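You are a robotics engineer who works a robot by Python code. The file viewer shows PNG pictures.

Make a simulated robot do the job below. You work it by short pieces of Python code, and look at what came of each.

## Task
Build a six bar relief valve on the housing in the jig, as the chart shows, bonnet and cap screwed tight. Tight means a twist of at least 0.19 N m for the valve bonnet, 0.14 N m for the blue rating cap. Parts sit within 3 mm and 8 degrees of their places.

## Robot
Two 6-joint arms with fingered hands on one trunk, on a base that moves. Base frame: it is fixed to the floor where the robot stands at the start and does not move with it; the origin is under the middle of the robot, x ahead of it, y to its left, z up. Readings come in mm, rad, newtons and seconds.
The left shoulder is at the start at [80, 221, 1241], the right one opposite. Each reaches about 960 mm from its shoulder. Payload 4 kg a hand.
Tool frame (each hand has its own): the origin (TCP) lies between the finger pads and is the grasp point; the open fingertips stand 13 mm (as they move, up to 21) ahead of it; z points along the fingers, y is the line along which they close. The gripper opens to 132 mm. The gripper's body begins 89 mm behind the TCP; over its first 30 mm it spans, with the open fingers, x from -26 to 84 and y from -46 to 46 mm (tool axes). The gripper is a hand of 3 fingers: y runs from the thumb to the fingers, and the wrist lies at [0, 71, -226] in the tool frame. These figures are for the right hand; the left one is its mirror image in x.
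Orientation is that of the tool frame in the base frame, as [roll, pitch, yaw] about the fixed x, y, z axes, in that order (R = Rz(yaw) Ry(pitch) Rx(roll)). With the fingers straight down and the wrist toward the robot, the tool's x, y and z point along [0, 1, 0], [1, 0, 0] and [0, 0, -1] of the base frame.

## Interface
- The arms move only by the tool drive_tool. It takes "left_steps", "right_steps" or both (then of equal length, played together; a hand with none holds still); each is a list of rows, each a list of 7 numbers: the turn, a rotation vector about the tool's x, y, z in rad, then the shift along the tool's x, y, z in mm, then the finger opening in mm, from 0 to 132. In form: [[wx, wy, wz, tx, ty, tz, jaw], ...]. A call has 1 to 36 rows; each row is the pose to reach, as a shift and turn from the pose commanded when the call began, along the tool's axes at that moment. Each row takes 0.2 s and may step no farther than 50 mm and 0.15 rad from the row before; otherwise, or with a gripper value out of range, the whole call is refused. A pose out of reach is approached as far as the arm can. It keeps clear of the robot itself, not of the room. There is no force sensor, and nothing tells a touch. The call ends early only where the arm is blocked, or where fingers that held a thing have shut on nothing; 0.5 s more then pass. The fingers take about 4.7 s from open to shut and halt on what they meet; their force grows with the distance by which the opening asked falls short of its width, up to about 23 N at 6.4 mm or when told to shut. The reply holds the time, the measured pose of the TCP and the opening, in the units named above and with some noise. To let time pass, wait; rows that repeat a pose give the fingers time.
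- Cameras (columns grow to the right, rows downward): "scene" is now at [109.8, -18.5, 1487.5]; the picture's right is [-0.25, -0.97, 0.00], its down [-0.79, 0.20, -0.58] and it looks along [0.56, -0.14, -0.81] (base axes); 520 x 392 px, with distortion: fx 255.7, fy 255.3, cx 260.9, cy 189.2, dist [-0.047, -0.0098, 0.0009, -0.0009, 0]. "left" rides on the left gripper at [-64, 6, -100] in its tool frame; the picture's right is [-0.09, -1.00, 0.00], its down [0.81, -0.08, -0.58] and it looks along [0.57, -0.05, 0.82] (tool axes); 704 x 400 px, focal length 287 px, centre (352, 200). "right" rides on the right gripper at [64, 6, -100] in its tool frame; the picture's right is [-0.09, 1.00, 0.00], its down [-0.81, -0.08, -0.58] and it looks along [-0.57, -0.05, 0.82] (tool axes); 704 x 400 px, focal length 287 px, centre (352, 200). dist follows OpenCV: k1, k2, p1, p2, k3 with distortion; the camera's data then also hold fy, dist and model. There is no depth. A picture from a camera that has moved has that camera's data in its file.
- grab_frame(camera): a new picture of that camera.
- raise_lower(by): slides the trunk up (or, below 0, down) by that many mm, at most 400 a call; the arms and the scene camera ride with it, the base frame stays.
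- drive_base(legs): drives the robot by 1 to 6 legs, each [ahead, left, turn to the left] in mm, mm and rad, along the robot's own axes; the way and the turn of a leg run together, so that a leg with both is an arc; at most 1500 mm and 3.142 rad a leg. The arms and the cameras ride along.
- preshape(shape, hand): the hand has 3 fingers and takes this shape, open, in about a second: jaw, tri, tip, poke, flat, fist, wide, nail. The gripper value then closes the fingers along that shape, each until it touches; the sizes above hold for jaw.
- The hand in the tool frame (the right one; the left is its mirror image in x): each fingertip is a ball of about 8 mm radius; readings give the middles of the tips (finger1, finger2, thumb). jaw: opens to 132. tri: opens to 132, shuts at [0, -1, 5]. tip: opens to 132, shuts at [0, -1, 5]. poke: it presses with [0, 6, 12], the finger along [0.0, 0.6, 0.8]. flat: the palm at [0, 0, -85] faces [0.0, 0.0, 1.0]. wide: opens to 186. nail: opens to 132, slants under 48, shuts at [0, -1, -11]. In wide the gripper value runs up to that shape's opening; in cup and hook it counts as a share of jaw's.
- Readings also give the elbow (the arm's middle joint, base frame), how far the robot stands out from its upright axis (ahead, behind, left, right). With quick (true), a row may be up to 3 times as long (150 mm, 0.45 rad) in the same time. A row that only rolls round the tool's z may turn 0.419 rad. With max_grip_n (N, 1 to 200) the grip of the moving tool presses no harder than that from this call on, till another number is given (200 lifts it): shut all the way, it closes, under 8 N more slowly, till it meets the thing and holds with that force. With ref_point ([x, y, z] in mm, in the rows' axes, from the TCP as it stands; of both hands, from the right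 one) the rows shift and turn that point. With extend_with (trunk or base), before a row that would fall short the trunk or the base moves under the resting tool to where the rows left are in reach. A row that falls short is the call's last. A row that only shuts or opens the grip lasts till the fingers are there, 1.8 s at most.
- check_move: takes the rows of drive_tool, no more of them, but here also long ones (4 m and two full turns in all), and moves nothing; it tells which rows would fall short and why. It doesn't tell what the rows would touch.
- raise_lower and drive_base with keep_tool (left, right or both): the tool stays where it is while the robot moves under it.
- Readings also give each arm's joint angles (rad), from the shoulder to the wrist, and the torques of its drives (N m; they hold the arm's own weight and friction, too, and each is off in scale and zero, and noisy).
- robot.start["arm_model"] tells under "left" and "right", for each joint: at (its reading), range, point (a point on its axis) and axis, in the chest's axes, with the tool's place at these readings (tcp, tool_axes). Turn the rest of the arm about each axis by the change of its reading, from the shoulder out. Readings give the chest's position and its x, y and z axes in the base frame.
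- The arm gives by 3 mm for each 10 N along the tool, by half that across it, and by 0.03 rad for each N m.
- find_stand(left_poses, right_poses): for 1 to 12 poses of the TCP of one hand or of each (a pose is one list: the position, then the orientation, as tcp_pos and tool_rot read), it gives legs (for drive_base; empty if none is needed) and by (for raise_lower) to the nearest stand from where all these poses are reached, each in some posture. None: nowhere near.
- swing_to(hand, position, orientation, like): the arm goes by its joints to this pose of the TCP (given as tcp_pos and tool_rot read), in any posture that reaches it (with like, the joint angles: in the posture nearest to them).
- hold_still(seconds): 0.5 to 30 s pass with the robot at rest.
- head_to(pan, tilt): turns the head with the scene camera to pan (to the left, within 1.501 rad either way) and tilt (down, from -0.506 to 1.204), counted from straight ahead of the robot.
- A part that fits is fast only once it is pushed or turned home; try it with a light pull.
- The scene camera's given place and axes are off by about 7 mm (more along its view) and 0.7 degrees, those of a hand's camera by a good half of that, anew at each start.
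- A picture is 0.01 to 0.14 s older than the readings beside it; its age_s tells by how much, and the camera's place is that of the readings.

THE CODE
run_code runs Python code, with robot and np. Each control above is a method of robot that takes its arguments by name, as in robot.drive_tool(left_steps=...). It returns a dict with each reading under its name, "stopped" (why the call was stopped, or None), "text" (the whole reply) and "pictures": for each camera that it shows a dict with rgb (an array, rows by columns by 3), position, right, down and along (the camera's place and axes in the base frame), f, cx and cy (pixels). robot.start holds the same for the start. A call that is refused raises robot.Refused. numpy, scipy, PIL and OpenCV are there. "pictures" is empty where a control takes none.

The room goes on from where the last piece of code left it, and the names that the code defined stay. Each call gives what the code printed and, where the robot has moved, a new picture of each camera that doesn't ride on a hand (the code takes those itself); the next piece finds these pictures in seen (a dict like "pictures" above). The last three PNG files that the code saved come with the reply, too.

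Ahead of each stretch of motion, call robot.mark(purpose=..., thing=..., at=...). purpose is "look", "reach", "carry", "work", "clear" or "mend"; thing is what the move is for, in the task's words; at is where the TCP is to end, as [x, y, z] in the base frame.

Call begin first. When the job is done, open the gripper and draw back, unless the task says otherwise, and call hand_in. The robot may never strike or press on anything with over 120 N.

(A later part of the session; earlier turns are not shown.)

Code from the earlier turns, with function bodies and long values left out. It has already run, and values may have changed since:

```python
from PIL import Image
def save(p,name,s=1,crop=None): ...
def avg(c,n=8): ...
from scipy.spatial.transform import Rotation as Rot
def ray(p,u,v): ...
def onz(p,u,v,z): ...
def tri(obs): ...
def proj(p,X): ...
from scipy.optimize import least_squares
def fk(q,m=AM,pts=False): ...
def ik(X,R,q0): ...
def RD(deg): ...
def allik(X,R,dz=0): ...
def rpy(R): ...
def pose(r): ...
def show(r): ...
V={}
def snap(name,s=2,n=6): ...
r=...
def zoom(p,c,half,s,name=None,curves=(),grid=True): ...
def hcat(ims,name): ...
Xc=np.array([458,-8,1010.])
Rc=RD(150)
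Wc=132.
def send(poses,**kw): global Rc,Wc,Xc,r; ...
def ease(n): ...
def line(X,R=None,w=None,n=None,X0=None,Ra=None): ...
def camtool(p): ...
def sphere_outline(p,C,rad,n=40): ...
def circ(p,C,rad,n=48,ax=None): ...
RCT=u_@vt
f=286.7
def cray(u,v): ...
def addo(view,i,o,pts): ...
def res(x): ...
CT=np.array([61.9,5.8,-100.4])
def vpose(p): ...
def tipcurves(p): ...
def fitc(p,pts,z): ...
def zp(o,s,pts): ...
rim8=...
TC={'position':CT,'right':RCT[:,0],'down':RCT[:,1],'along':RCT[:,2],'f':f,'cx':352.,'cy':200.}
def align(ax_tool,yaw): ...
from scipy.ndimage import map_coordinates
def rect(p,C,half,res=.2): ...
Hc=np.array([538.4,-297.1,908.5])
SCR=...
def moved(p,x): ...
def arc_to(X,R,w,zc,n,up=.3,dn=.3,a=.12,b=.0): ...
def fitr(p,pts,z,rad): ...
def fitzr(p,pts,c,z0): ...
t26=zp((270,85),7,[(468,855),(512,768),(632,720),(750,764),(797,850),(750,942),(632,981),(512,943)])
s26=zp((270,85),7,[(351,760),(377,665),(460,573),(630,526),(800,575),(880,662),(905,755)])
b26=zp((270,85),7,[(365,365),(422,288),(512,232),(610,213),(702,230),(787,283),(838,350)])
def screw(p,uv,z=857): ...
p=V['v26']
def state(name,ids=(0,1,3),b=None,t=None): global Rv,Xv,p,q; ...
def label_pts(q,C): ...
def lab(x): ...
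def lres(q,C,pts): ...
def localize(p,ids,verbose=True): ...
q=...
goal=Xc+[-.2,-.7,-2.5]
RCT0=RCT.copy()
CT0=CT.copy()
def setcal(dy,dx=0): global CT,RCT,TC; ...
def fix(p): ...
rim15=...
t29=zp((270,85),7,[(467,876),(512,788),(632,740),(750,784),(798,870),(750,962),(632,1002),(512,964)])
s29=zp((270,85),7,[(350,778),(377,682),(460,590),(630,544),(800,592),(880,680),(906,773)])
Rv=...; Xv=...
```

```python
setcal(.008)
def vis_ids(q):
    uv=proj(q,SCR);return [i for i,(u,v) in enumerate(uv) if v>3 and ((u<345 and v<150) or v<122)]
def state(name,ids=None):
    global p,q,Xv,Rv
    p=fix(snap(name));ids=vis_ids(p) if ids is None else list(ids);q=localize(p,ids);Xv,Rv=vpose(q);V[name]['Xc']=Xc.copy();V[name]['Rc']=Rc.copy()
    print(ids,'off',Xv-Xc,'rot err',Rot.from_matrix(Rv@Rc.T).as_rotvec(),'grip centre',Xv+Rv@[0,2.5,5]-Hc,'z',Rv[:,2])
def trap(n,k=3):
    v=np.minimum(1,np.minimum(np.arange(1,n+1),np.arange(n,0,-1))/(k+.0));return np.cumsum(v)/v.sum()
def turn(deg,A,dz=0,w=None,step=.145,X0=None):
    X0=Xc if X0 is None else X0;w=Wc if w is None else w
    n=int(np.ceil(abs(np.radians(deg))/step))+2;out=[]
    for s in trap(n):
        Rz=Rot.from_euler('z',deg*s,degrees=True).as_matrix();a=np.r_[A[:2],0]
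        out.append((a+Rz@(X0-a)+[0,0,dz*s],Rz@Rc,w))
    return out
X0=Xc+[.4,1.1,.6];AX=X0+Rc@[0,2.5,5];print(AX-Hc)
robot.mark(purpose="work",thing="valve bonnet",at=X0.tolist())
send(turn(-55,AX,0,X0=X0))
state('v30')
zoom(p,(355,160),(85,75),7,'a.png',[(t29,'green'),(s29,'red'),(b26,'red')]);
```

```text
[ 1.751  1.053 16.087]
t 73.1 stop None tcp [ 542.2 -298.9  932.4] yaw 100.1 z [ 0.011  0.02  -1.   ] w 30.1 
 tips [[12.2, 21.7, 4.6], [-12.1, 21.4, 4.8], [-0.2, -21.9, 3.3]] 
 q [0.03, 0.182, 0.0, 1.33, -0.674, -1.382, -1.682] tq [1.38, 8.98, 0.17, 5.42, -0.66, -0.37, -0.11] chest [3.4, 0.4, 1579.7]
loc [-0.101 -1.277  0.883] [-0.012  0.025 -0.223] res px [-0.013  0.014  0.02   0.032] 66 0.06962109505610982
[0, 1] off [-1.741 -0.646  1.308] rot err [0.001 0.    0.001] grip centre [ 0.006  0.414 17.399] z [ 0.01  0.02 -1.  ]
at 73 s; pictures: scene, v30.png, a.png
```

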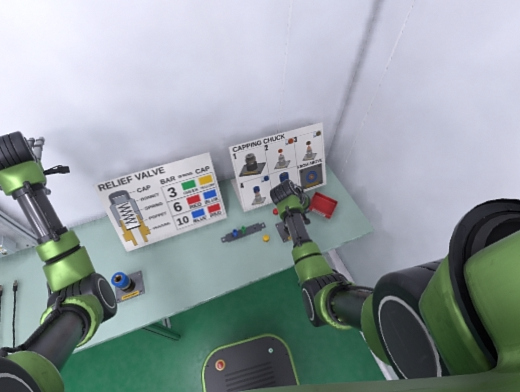

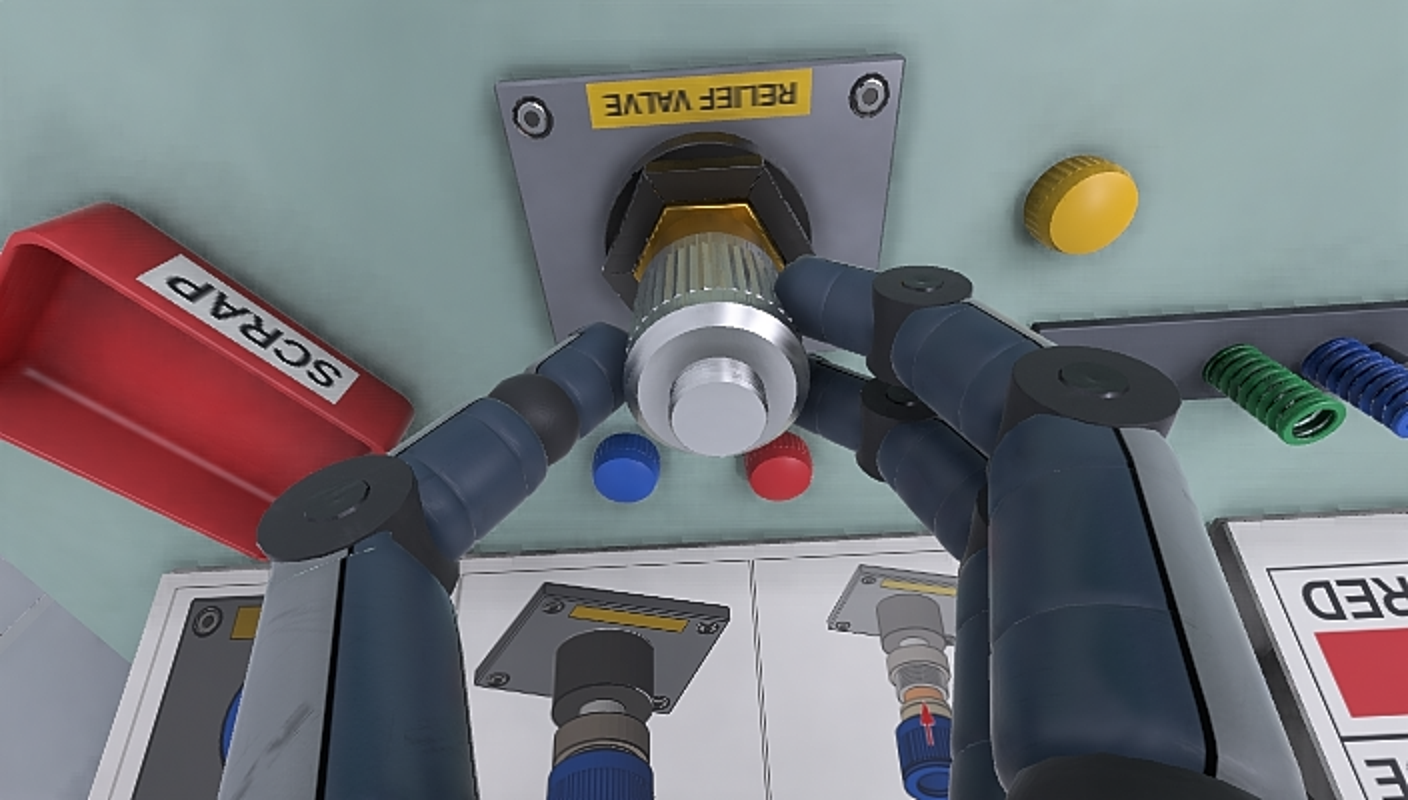

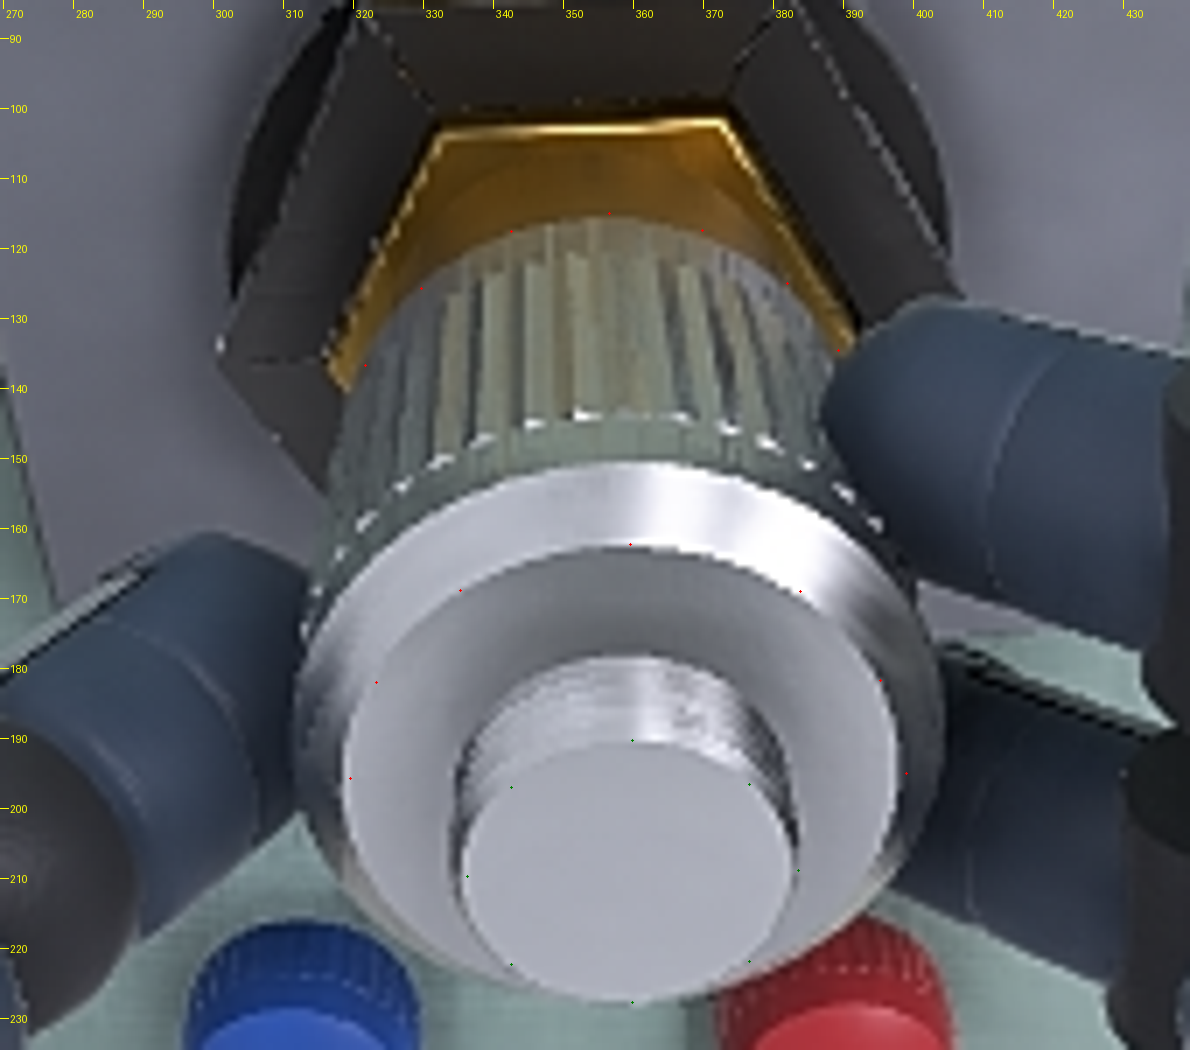

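```python
print(r["right joints allow a turn about the tool's z of"])
send(turn(-63,AX,-.4))
state('v31')
def unwrap(p,c=(0,2.5),rad=18.3,zs=np.arange(-6,29,.25),th=np.radians(np.arange(-55,55,.15))):
    T,Z=np.meshgrid(th,zs);uv=proj(TC,np.c_[c[0]+rad*np.cos(T).ravel(),c[1]-.02*(Z.ravel()-5)+rad*np.sin(T).ravel(),Z.ravel()])
    return np.dstack([map_coordinates(p['rgb'][...,k].astype(float),[uv[:,1],uv[:,0]],order=3).reshape(T.shape) for k in range(3)]).clip(0,255).astype(np.uint8)
Image.fromarray(np.vstack([unwrap(V[k]) for k in('v27','v29','v30','v31')])).resize((1300,1000)).save('b.png')
zoom(p,(355,160),(85,75),7,'a.png',[(t29,'green'),(s29,'red'),(b26,'red')]);
```

```text
[1.396, -1.047]
t 75.7 stop None tcp [ 538.  -297.6  931.3] yaw 37.2 z [ 0.025 -0.004 -1.   ] w 30.2 
 tips [[12.2, 21.7, 4.6], [-12.1, 21.4, 4.8], [-0.2, -23.2, 2.7]] 
 q [0.068, 0.382, 0.0, 1.042, -0.466, -1.923, -0.759] tq [1.3, 11.07, 0.28, 5.34, -0.01, -0.53, -0.14] chest [3.4, 0.1, 1579.7]
loc [-1.374 -2.853  1.235] [-0.024 -0.022 -0.493] res px [ 0.052 -0.019  0.008  0.053] 66 0.05220228366785237
[1, 2] off [-1.335 -0.84   1.151] rot err [ 0.    -0.003  0.001] grip centre [ 0.43   0.217 16.845] z [ 0.025 -0.001 -1.   ]
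at 76 s; pictures: scene, v31.png, b.png, a.png
```

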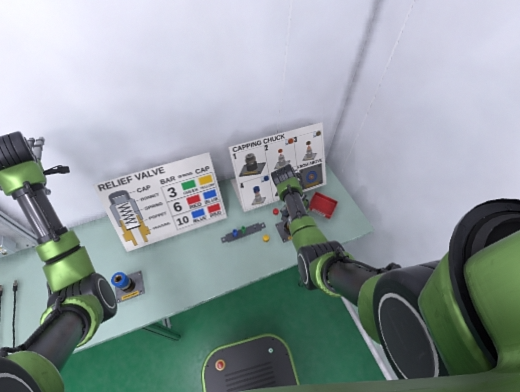

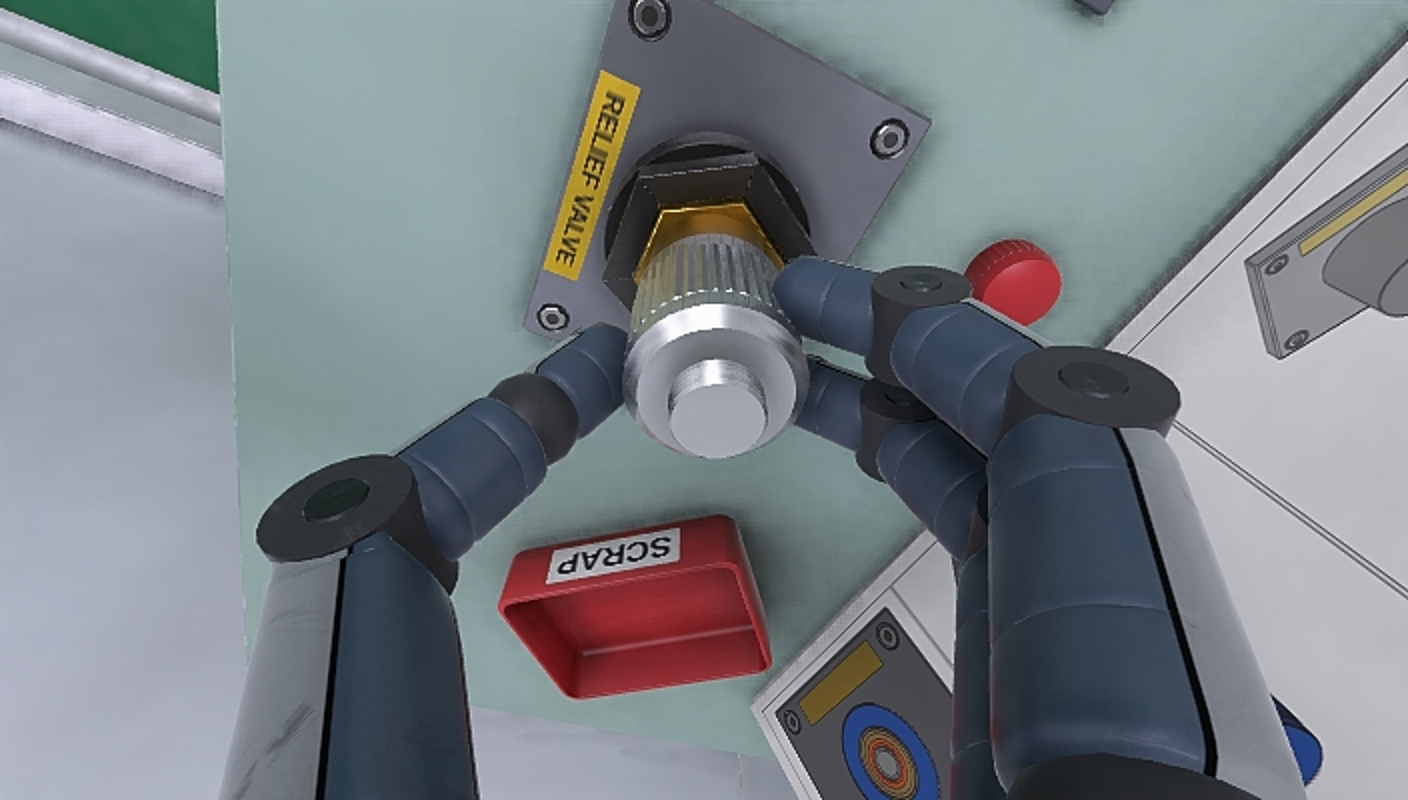

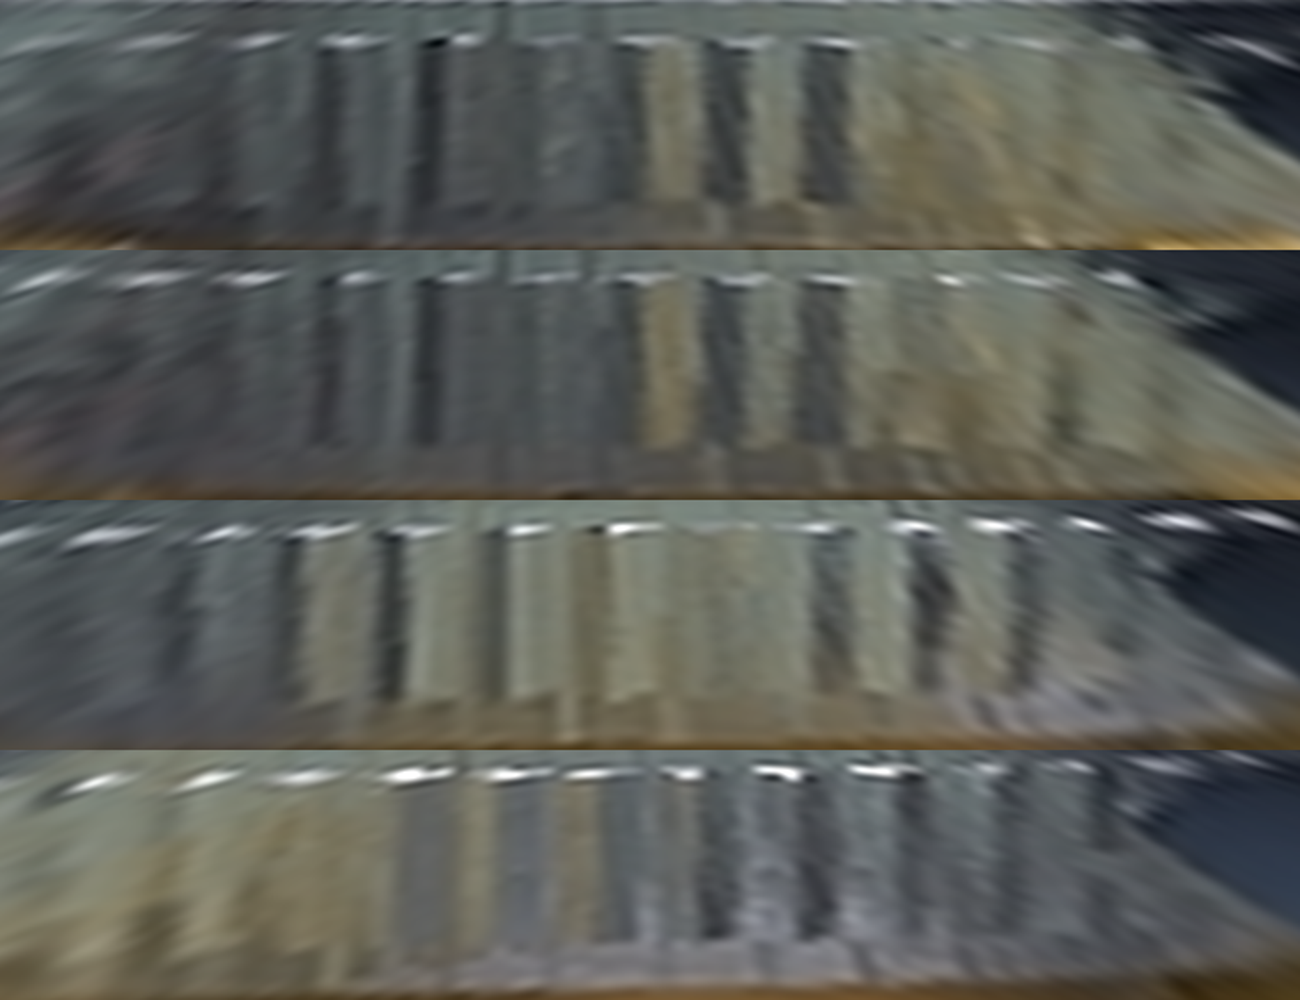

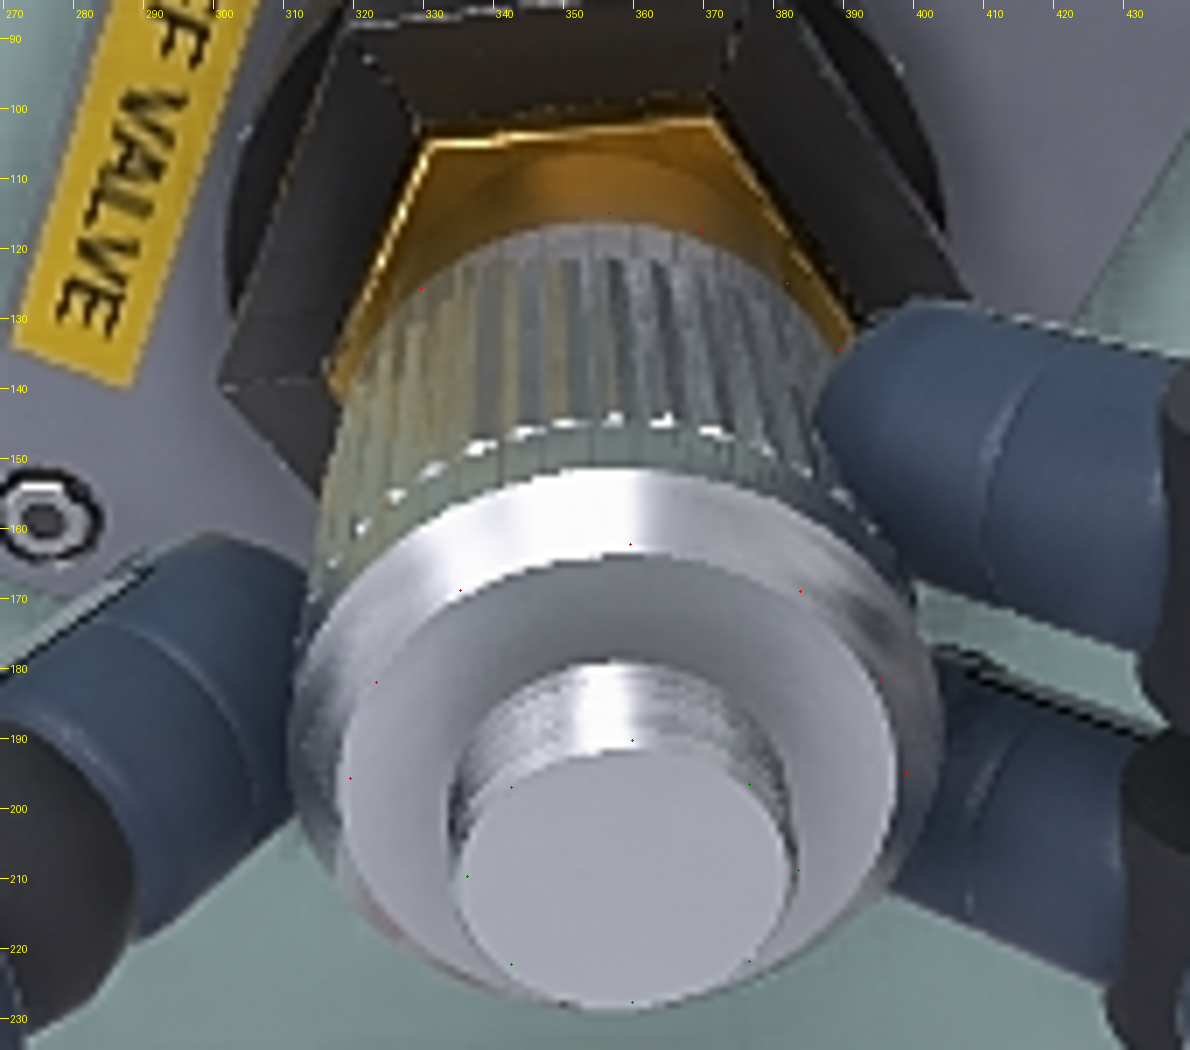

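```python
def edgefit(q,C,rad,th=None,rng=.7,sign=0):
    """refine a horizontal circle's edge points in the picture"""
    G=q['rgb'].astype(float);th=np.radians(np.arange(0,360,6)) if th is None else th;out=[]
    d=np.linspace(-rng-.25,rng+.25,41)
    for t in th:
        uv=proj(q,np.array(C)+np.outer(rad+d,[np.cos(t),np.sin(t),0]))
        y=np.array([map_coordinates(G[...,k],[uv[:,1],uv[:,0]],order=1) for k in range(3)]).T
        g=np.linalg.norm(y[8:]-y[:-8],axis=1);k=g.argmax()
        if g[k]>12 and 0<k<len(g)-1:out.append(uv[k+4])
    return np.array(out)
def topc(q,uv,z,rad=8.5):
    C=onz(q,*uv,z)
    for it in range(3):
        pts=edgefit(q,C,rad,rng=.6);Q=np.array([onz(q,u,v,z)[:2] for u,v in pts])
        s=least_squares(lambda x:np.linalg.norm(Q-x[:2],axis=1)-x[2],[*C[:2],rad],loss='soft_l1',f_scale=.08);C=np.r_[s.x[:2],z];rad=s.x[2]
    return C,rad,len(pts)
OB={}
for k,uv in [('v29',(359.8,209.3)),('v30',(359,209.5)),('v31',(358.5,210.7))]:
    pp=fix(V[k]);qq=localize(pp,vis_ids(pp),False);C,rad,n=topc(qq,uv,948.5);OB[k]=(qq,proj(qq,C)[0]);Rr=vpose(qq)[1]
    print(k,C-Hc,rad,n,'in tool axes',Rr.T@np.r_[(C-Hc)[:2],0])
```

```text
v29 [ 0.253  0.432 40.   ] 8.63826417753732 57 in tool axes [-0.499 -0.045  0.005]
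v30 [ 0.287  0.042 40.   ] 8.545659567423002 54 in tool axes [-0.29  -0.009  0.004]
v31 [ 0.092 -0.342 40.   ] 8.515306990924726 54 in tool axes [-0.328 -0.133  0.002]
at 76 s; pictures: none, as the robot has not moved
```

```python
robot.mark(purpose="work",thing="valve bonnet",at=Xc.tolist())
send([(Xc,Rc,43)]+turn(120,AX,.8,43))
state('v32')
def top_meas(q,z,rad=8.5):
    C,rad,n=topc(q,proj(q,np.r_[Hc[:2],z])[0],z,rad);Rr=vpose(q)[1];d=Rr.T@np.r_[(C-Hc)[:2],0]
    print('top',C-Hc,rad,n,'in tool axes',d,'z est',z-d[0]*(q['position'][2]-z)/63)
top_meas(q,948.5)
zoom(p,(355,160),(85,75),7,'a.png',[(circ(q,np.r_[Hc[:2],948.5],8.5),'green'),(circ(q,np.r_[Hc[:2],903.5],18.2),'red')]);
```

```text
t 80.6 stop None tcp [ 543.6 -296.6  930.5] yaw 157.1 z [-0.012  0.016 -1.   ] w 43.8 
 tips [[12.3, 29.0, 5.5], [-11.9, 28.9, 5.3], [0.4, -29.6, 4.1]] 
 q [0.131, 0.061, 0.0, 1.471, -0.209, -0.876, -2.789] tq [1.59, 9.96, 0.13, 7.81, -0.35, 0.62, -0.03] chest [3.1, 0.1, 1579.7]
loc [-1.613 -0.345  0.837] [ 0.087  0.186 -0.347] res px [ 0.031 -0.043] 66 0.10535549194422875
[3] off [-1.67  -0.832 -1.215] rot err [-0.005  0.003 -0.001] grip centre [ 0.067  0.197 15.274] z [-0.013  0.014 -1.   ]
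top [-0.274  0.551 40.   ] 8.539974569084864 57 in tool axes [-0.4    0.468  0.011] z est 949.0058839402758
at 81 s; pictures: scene, v32.png, a.png
```

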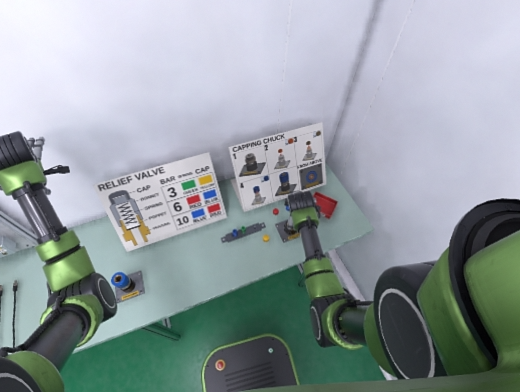

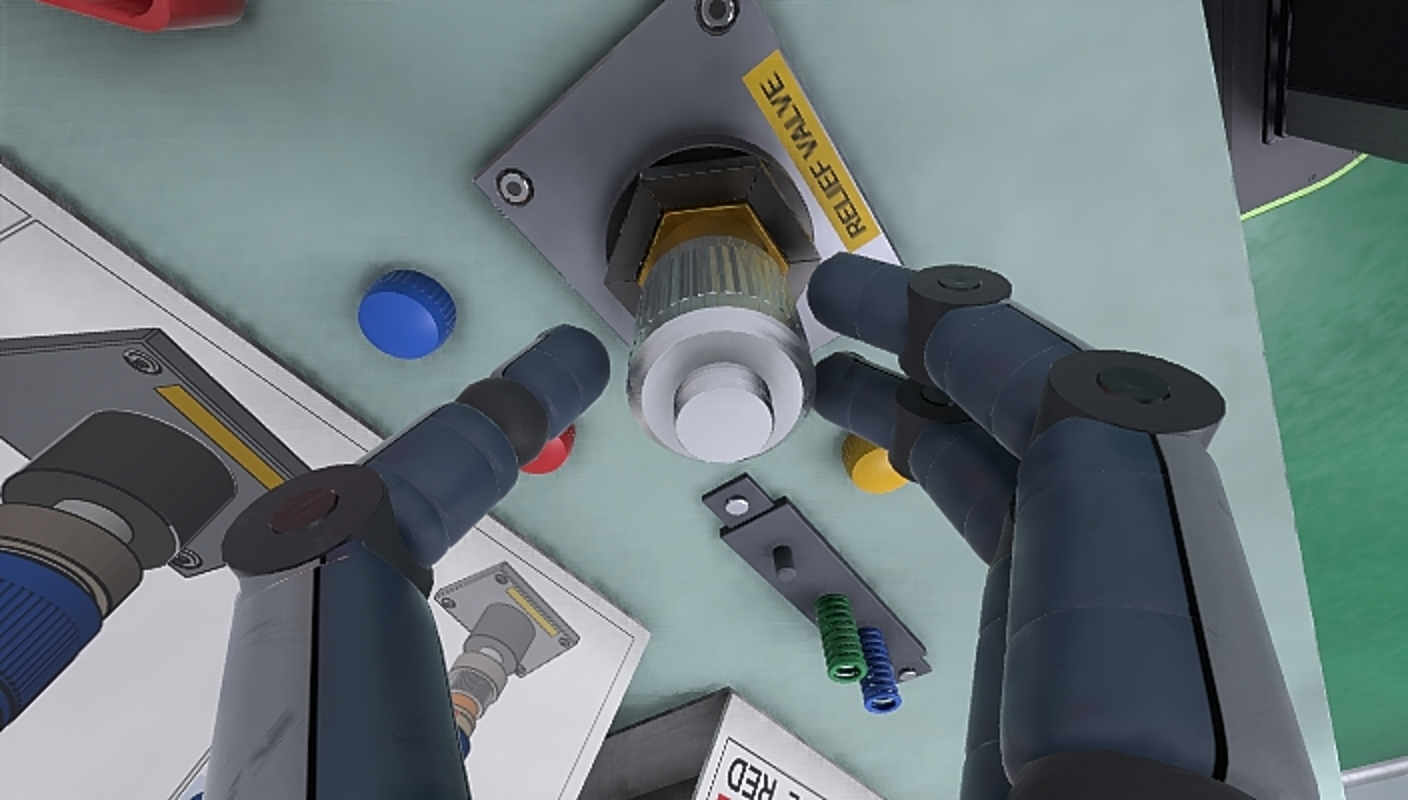

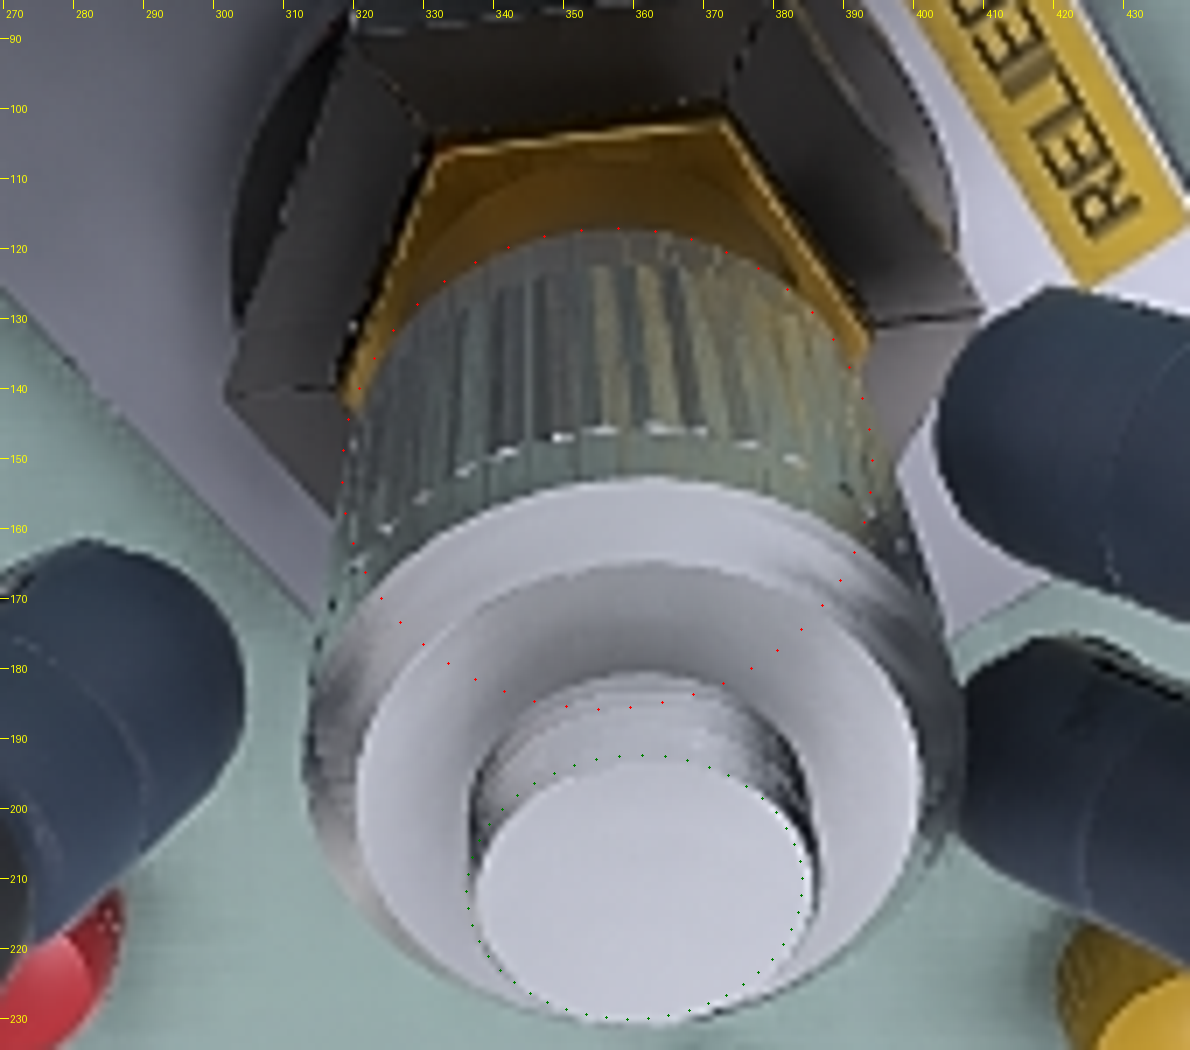

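```python
send([(Xc,Rc,0)],max_grip_n=16)
state('v33');top_meas(q,948.5)
X0=Xc+[0,0,-1.8]
robot.mark(purpose="work",thing="valve bonnet",at=X0.tolist())
send(turn(-119,AX,-.6,X0=X0))
state('v34');top_meas(q,948.5)
Image.fromarray(np.vstack([unwrap(V[k]) for k in('v32','v33','v34')])).resize((1300,750)).save('b.png')
zoom(p,(355,160),(85,75),7,'a.png',[(circ(q,np.r_[Hc[:2],948.5],8.5),'green'),(circ(q,np.r_[Hc[:2],903.5],18.2),'red')]);
```

```text
t 82.0 stop None tcp [ 543.5 -296.7  930. ] yaw 157.0 z [-0.012  0.016 -1.   ] w 30.7 
 tips [[12.3, 22.0, 5.7], [-11.8, 21.6, 3.3], [-0.1, -21.9, 3.2]] 
 q [0.131, 0.061, 0.0, 1.471, -0.209, -0.874, -2.789] tq [1.39, 9.64, 0.15, 8.38, -0.48, 0.63, -0.05] chest [3.2, 0.0, 1579.7]
loc [-1.489 -0.406  0.867] [ 0.064  0.144 -0.044] res px [ 0.036 -0.016] 66 0.08356230488091952
[3] off [-1.766 -0.869 -1.673] rot err [-0.005  0.004 -0.001] grip centre [-0.032  0.163 14.817] z [-0.014  0.014 -1.   ]
top [ 0.033  0.512 40.   ] 8.547257084573348 53 in tool axes [-0.484  0.17   0.007] z est 949.1092284242249
t 85.8 stop None tcp [ 537.5 -298.2  927.7] yaw 38.1 z [ 0.022 -0.004 -1.   ] w 30.6 
 tips [[12.3, 22.0, 5.7], [-11.8, 21.6, 3.3], [-0.1, -21.9, 3.2]] 
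 q [0.065, 0.38, 0.0, 1.035, -0.475, -1.913, -0.768] tq [1.01, 11.99, 0.2, 4.91, -0.1, -0.77, -0.23] chest [3.9, -0.1, 1579.7]
loc [-2.075 -2.046  0.021] [-0.041  0.09   2.285] res px [-0.004 -0.002  0.038 -0.073] 66 0.09611537591307803
[1, 2] off [-2.011 -0.539 -0.258] rot err [-0.003 -0.001  0.001] grip centre [-0.257  0.5   13.827] z [ 0.023 -0.003 -1.   ]
top [-0.259  0.541 40.   ] 8.519913111142175 57 in tool axes [ 0.585  0.13  -0.008] z est 947.7781077047765
at 86 s; pictures: scene, v34.png, b.png, a.png
```

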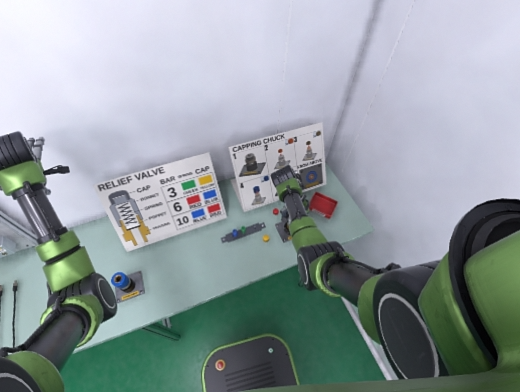

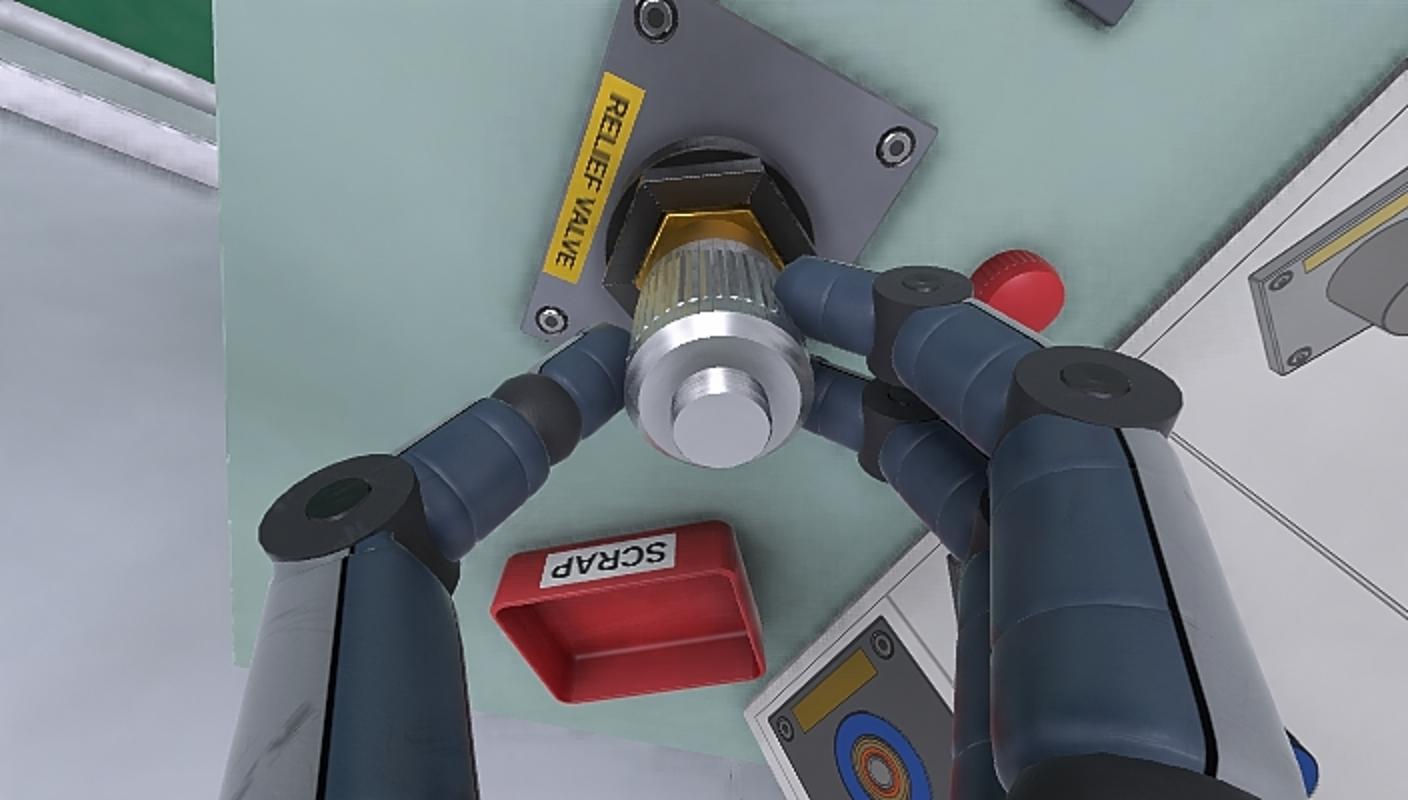

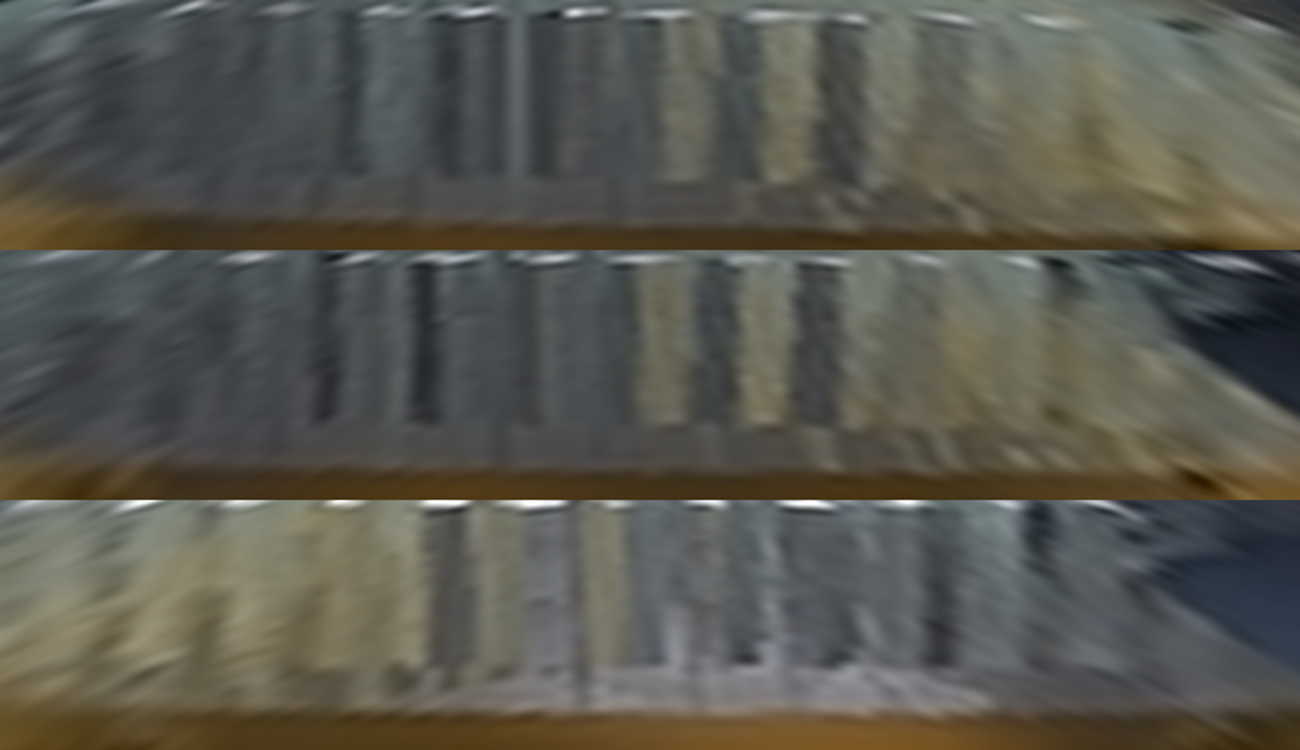

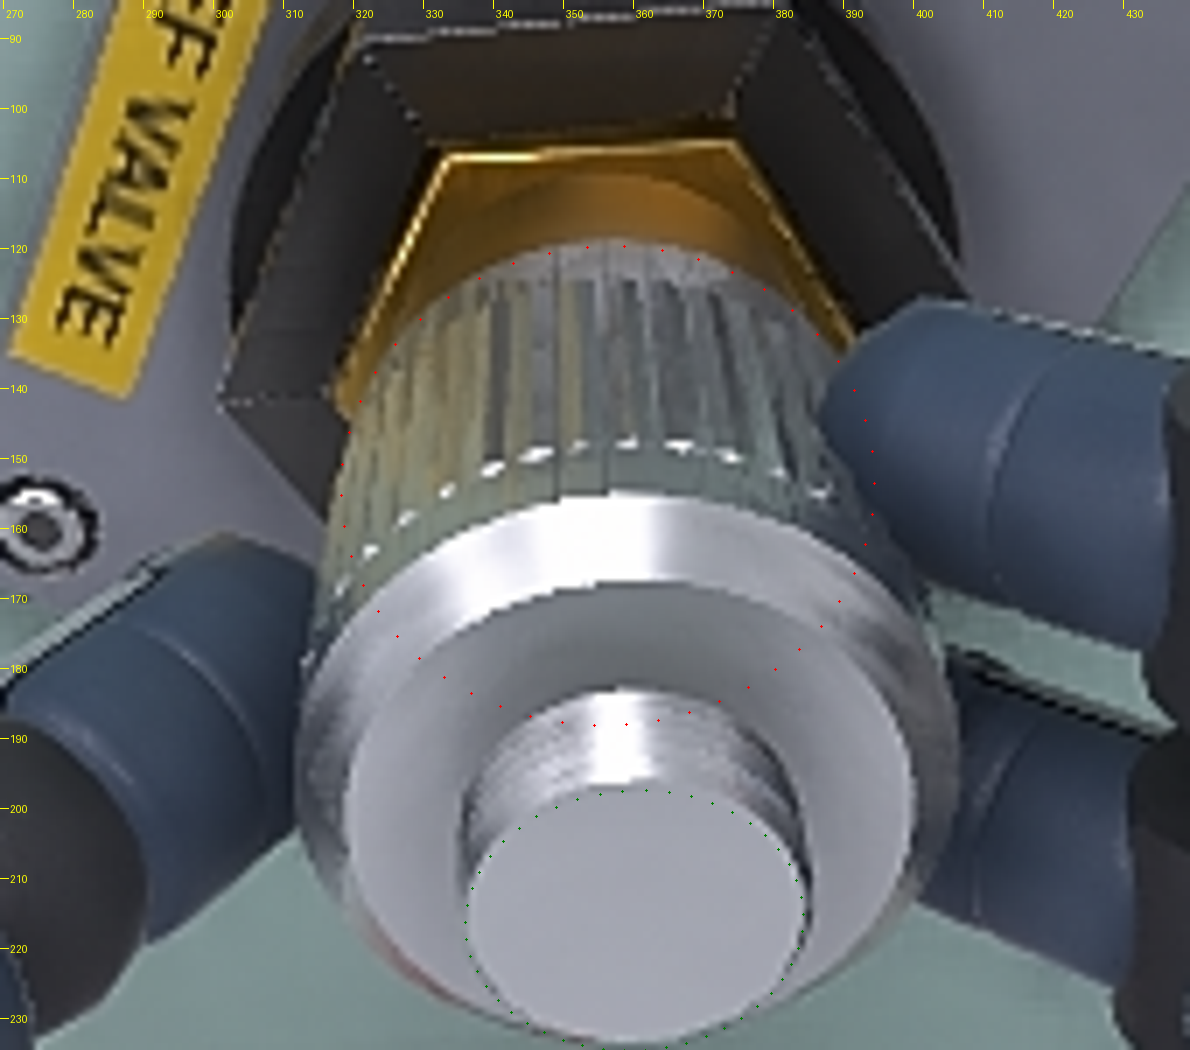

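```python
send([(Xc,Rc,43)]+turn(119,AX,2.0,43))
state('v35');top_meas(q,948)
zoom(p,(355,160),(85,75),7,'a.png',[(circ(q,np.r_[Hc[:2],948.5],8.5),'green'),(circ(q,np.r_[Hc[:2],903.5],18.2),'red')]);
```

```text
t 90.9 stop None tcp [ 543.7 -297.5  930.1] yaw 156.7 z [-0.009  0.019 -1.   ] w 42.6 
 tips [[11.3, 28.4, 5.1], [-12.0, 28.9, 5.3], [0.2, -31.0, 4.1]] 
 q [0.133, 0.059, 0.0, 1.471, -0.211, -0.874, -2.782] tq [0.89, 8.78, 0.07, 8.57, -0.5, 0.44, 0.03] chest [3.2, 0.0, 1579.7]
loc [-1.479  0.87   0.243] [ 0.186  0.268 -0.146] res px [-0.113 -0.001  0.063 -0.064] 66 0.11334126842483093
[0, 3] off [-1.382 -1.528 -0.855] rot err [-0.004  0.    -0.006] grip centre [ 0.373 -0.48  15.229] z [-0.01   0.015 -1.   ]
top [-0.121  0.721 39.5  ] 8.55428090459036 54 in tool axes [-0.614  0.396  0.012] z est 948.7801441655279
at 91 s; pictures: scene, v35.png, a.png
```

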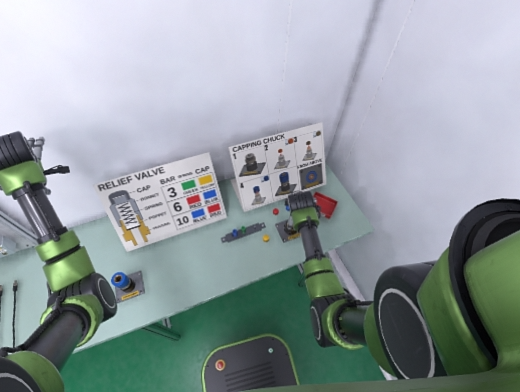

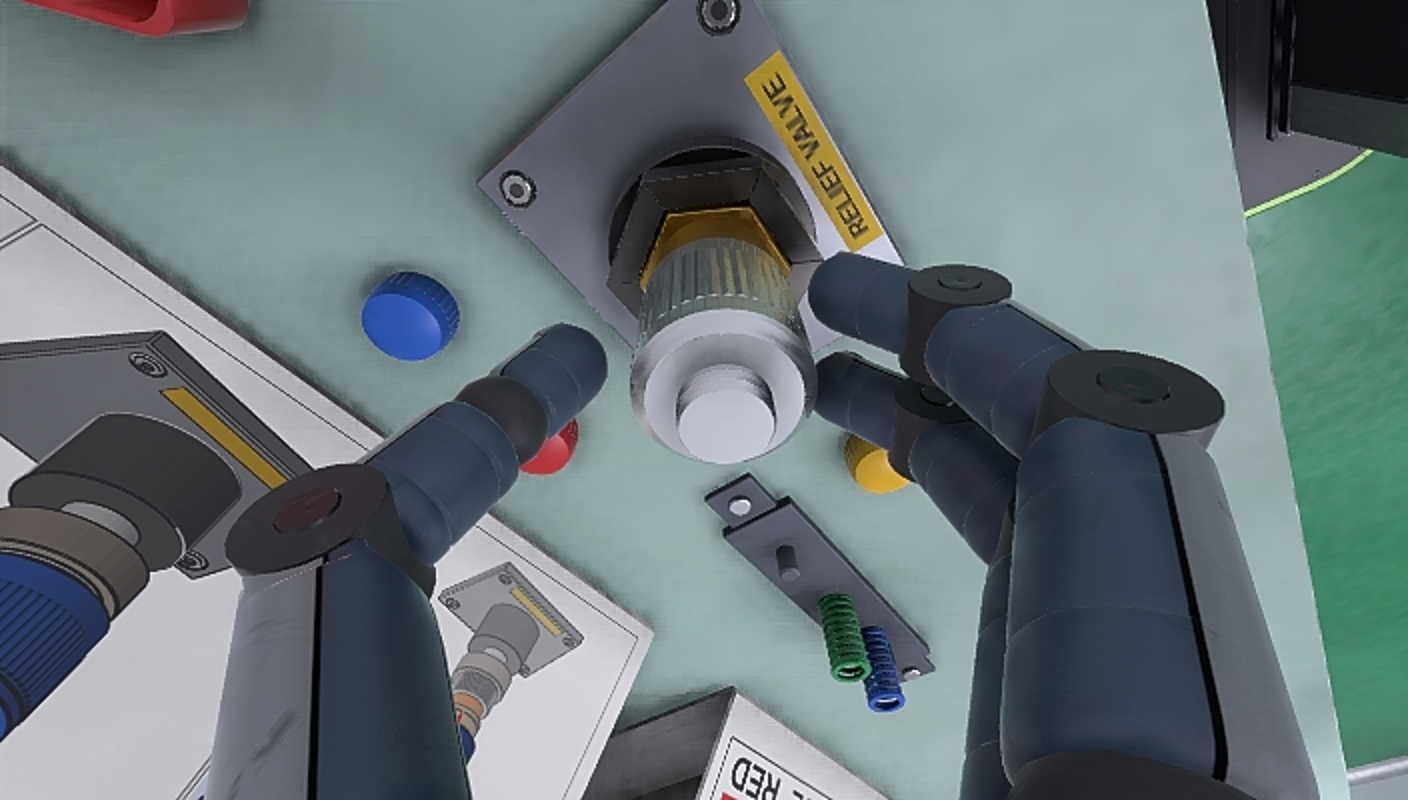

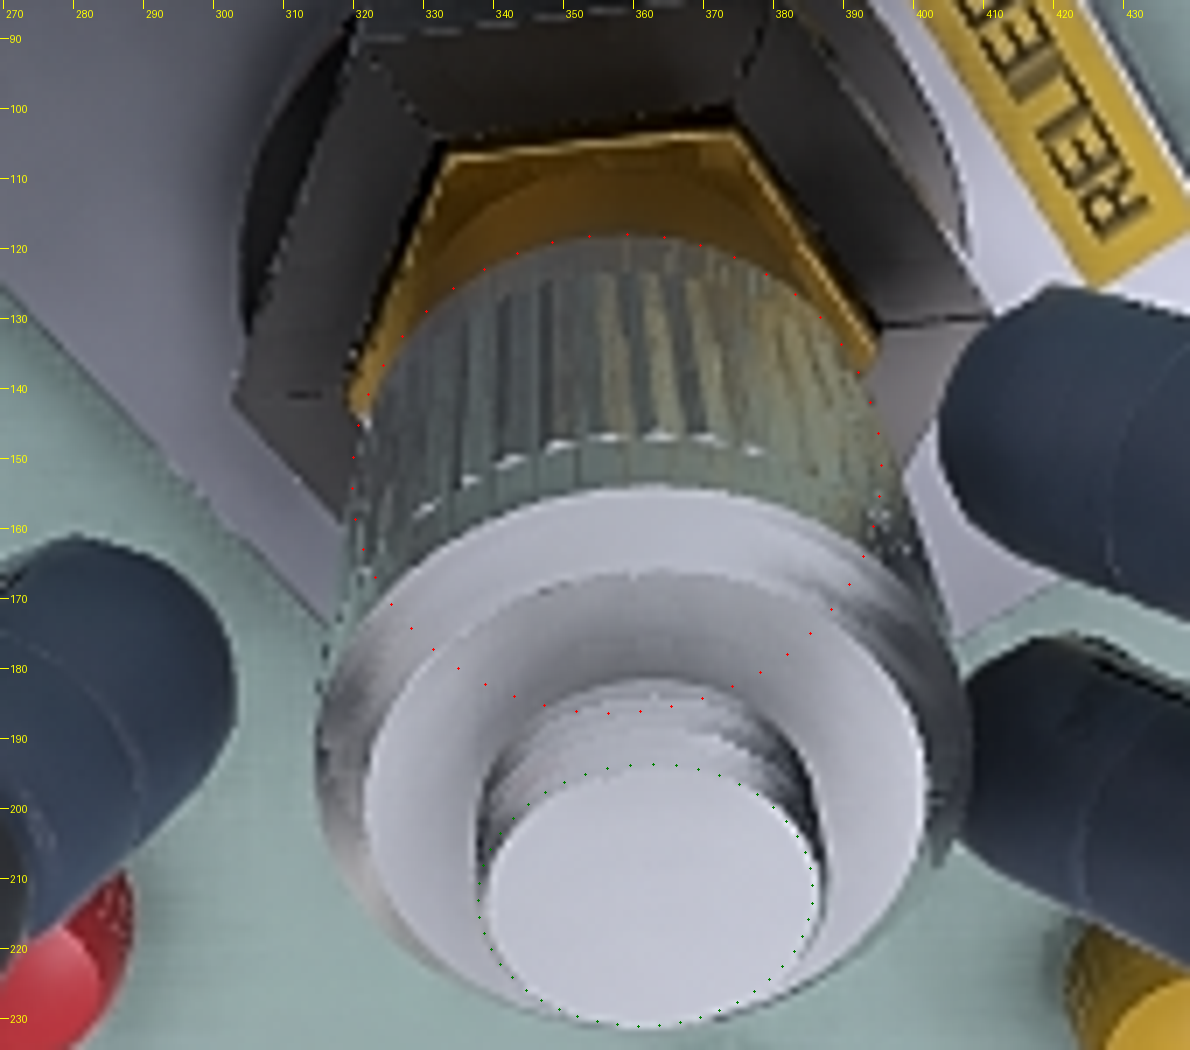

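```python
def knurl(k,show=False):
    pp=fix(V[k]);qq=localize(pp,vis_ids(pp),False);C,rad,n=topc(qq,proj(qq,np.r_[Hc[:2],ZT])[0],ZT)
    C2,rad2,n2=topc(qq,proj(qq,C-[0,0,8])[0],ZT-8,15.2)
    Rr=vpose(qq)[1];a0=np.degrees(np.arctan2(Rr[1,0],Rr[0,0]))%360
    th=np.radians(a0+np.arange(-48,42,.2));zs=np.arange(ZT-10,ZT-24,-.15)
    T,Z=np.meshgrid(th,zs);uv=proj(qq,np.c_[C2[0]+18.45*np.cos(T).ravel(),C2[1]+18.45*np.sin(T).ravel(),Z.ravel()])
    I=map_coordinates(qq['rgb'][...,2].astype(float),[uv[:,1],uv[:,0]],order=3).reshape(T.shape)
    band=I[(zs<ZT-13.5)&(zs>ZT-19)];s=np.clip(band.max(0)-np.median(band,0),0,50);s-=s.mean();w=np.hanning(len(s))**.5
    Ns=np.arange(36,52,.25);A=[abs((s*w*np.exp(-1j*N*th)).sum()) for N in Ns]
    ph=lambda N,t:round(float(np.angle((s*w*np.exp(-1j*N*t)).sum())/-2/np.pi%1),2)
    print(k,'a0 %.1f'%a0,'N',Ns[np.argmax(A)],'phase in hand',ph(44,th-np.radians(a0)),'world',{N:ph(N,th) for N in(42,43,44,45)},'top',(C-Hc)[:2],round(rad,3),'sh',(C2-Hc)[:2],round(rad2,3),n2)
    return I
ZT=948.5
Is=[knurl(k) for k in ('v28','v29','v30','v31','v32','v33','v34','v35')]
Image.fromarray(np.vstack(Is).clip(0,255).astype(np.uint8)).resize((1100,1000)).save('a.png')
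```

```text
v28 a0 244.8 N 43.5 phase in hand 0.01 world {42: 0.57, 43: 0.25, 44: 0.92, 45: 0.6} top [0.042 0.567] 8.604 sh [0.192 0.847] 15.355 56
v29 a0 244.7 N 43.5 phase in hand 0.01 world {42: 0.58, 43: 0.25, 44: 0.92, 45: 0.6} top [0.252 0.432] 8.637 sh [0.314 0.655] 15.383 59
v30 a0 190.0 N 43.75 phase in hand 0.12 world {42: 0.29, 43: 0.82, 44: 0.35, 45: 0.86} top [0.287 0.038] 8.543 sh [0.661 0.095] 15.303 57
v31 a0 127.1 N 44.5 phase in hand 0.3 world {42: 0.16, 43: 0.49, 44: 0.83, 45: 0.17} top [ 0.078 -0.337] 8.513 sh [ 0.248 -0.626] 15.238 58
v32 a0 247.0 N 44.5 phase in hand 0.0 world {42: 0.8, 43: 0.5, 44: 0.19, 45: 0.87} top [-0.274  0.551] 8.54 sh [-0.178  0.856] 15.266 57
v33 a0 246.9 N 44.0 phase in hand 0.12 world {42: 0.93, 43: 0.62, 44: 0.3, 45: 0.98} top [0.033 0.512] 8.547 sh [0.117 0.837] 15.273 58
v34 a0 128.0 N 45.0 phase in hand 0.26 world {42: 0.26, 43: 0.57, 44: 0.91, 45: 0.26} top [-0.259  0.541] 8.52 sh [-0.042  0.172] 15.234 57
v35 a0 246.7 N 44.0 phase in hand 0.09 world {42: 0.86, 43: 0.55, 44: 0.24, 45: 0.93} top [-0.284  0.351] 8.5 sh [-0.094  0.62 ] 15.193 57
at 91 s; pictures: a.png
```

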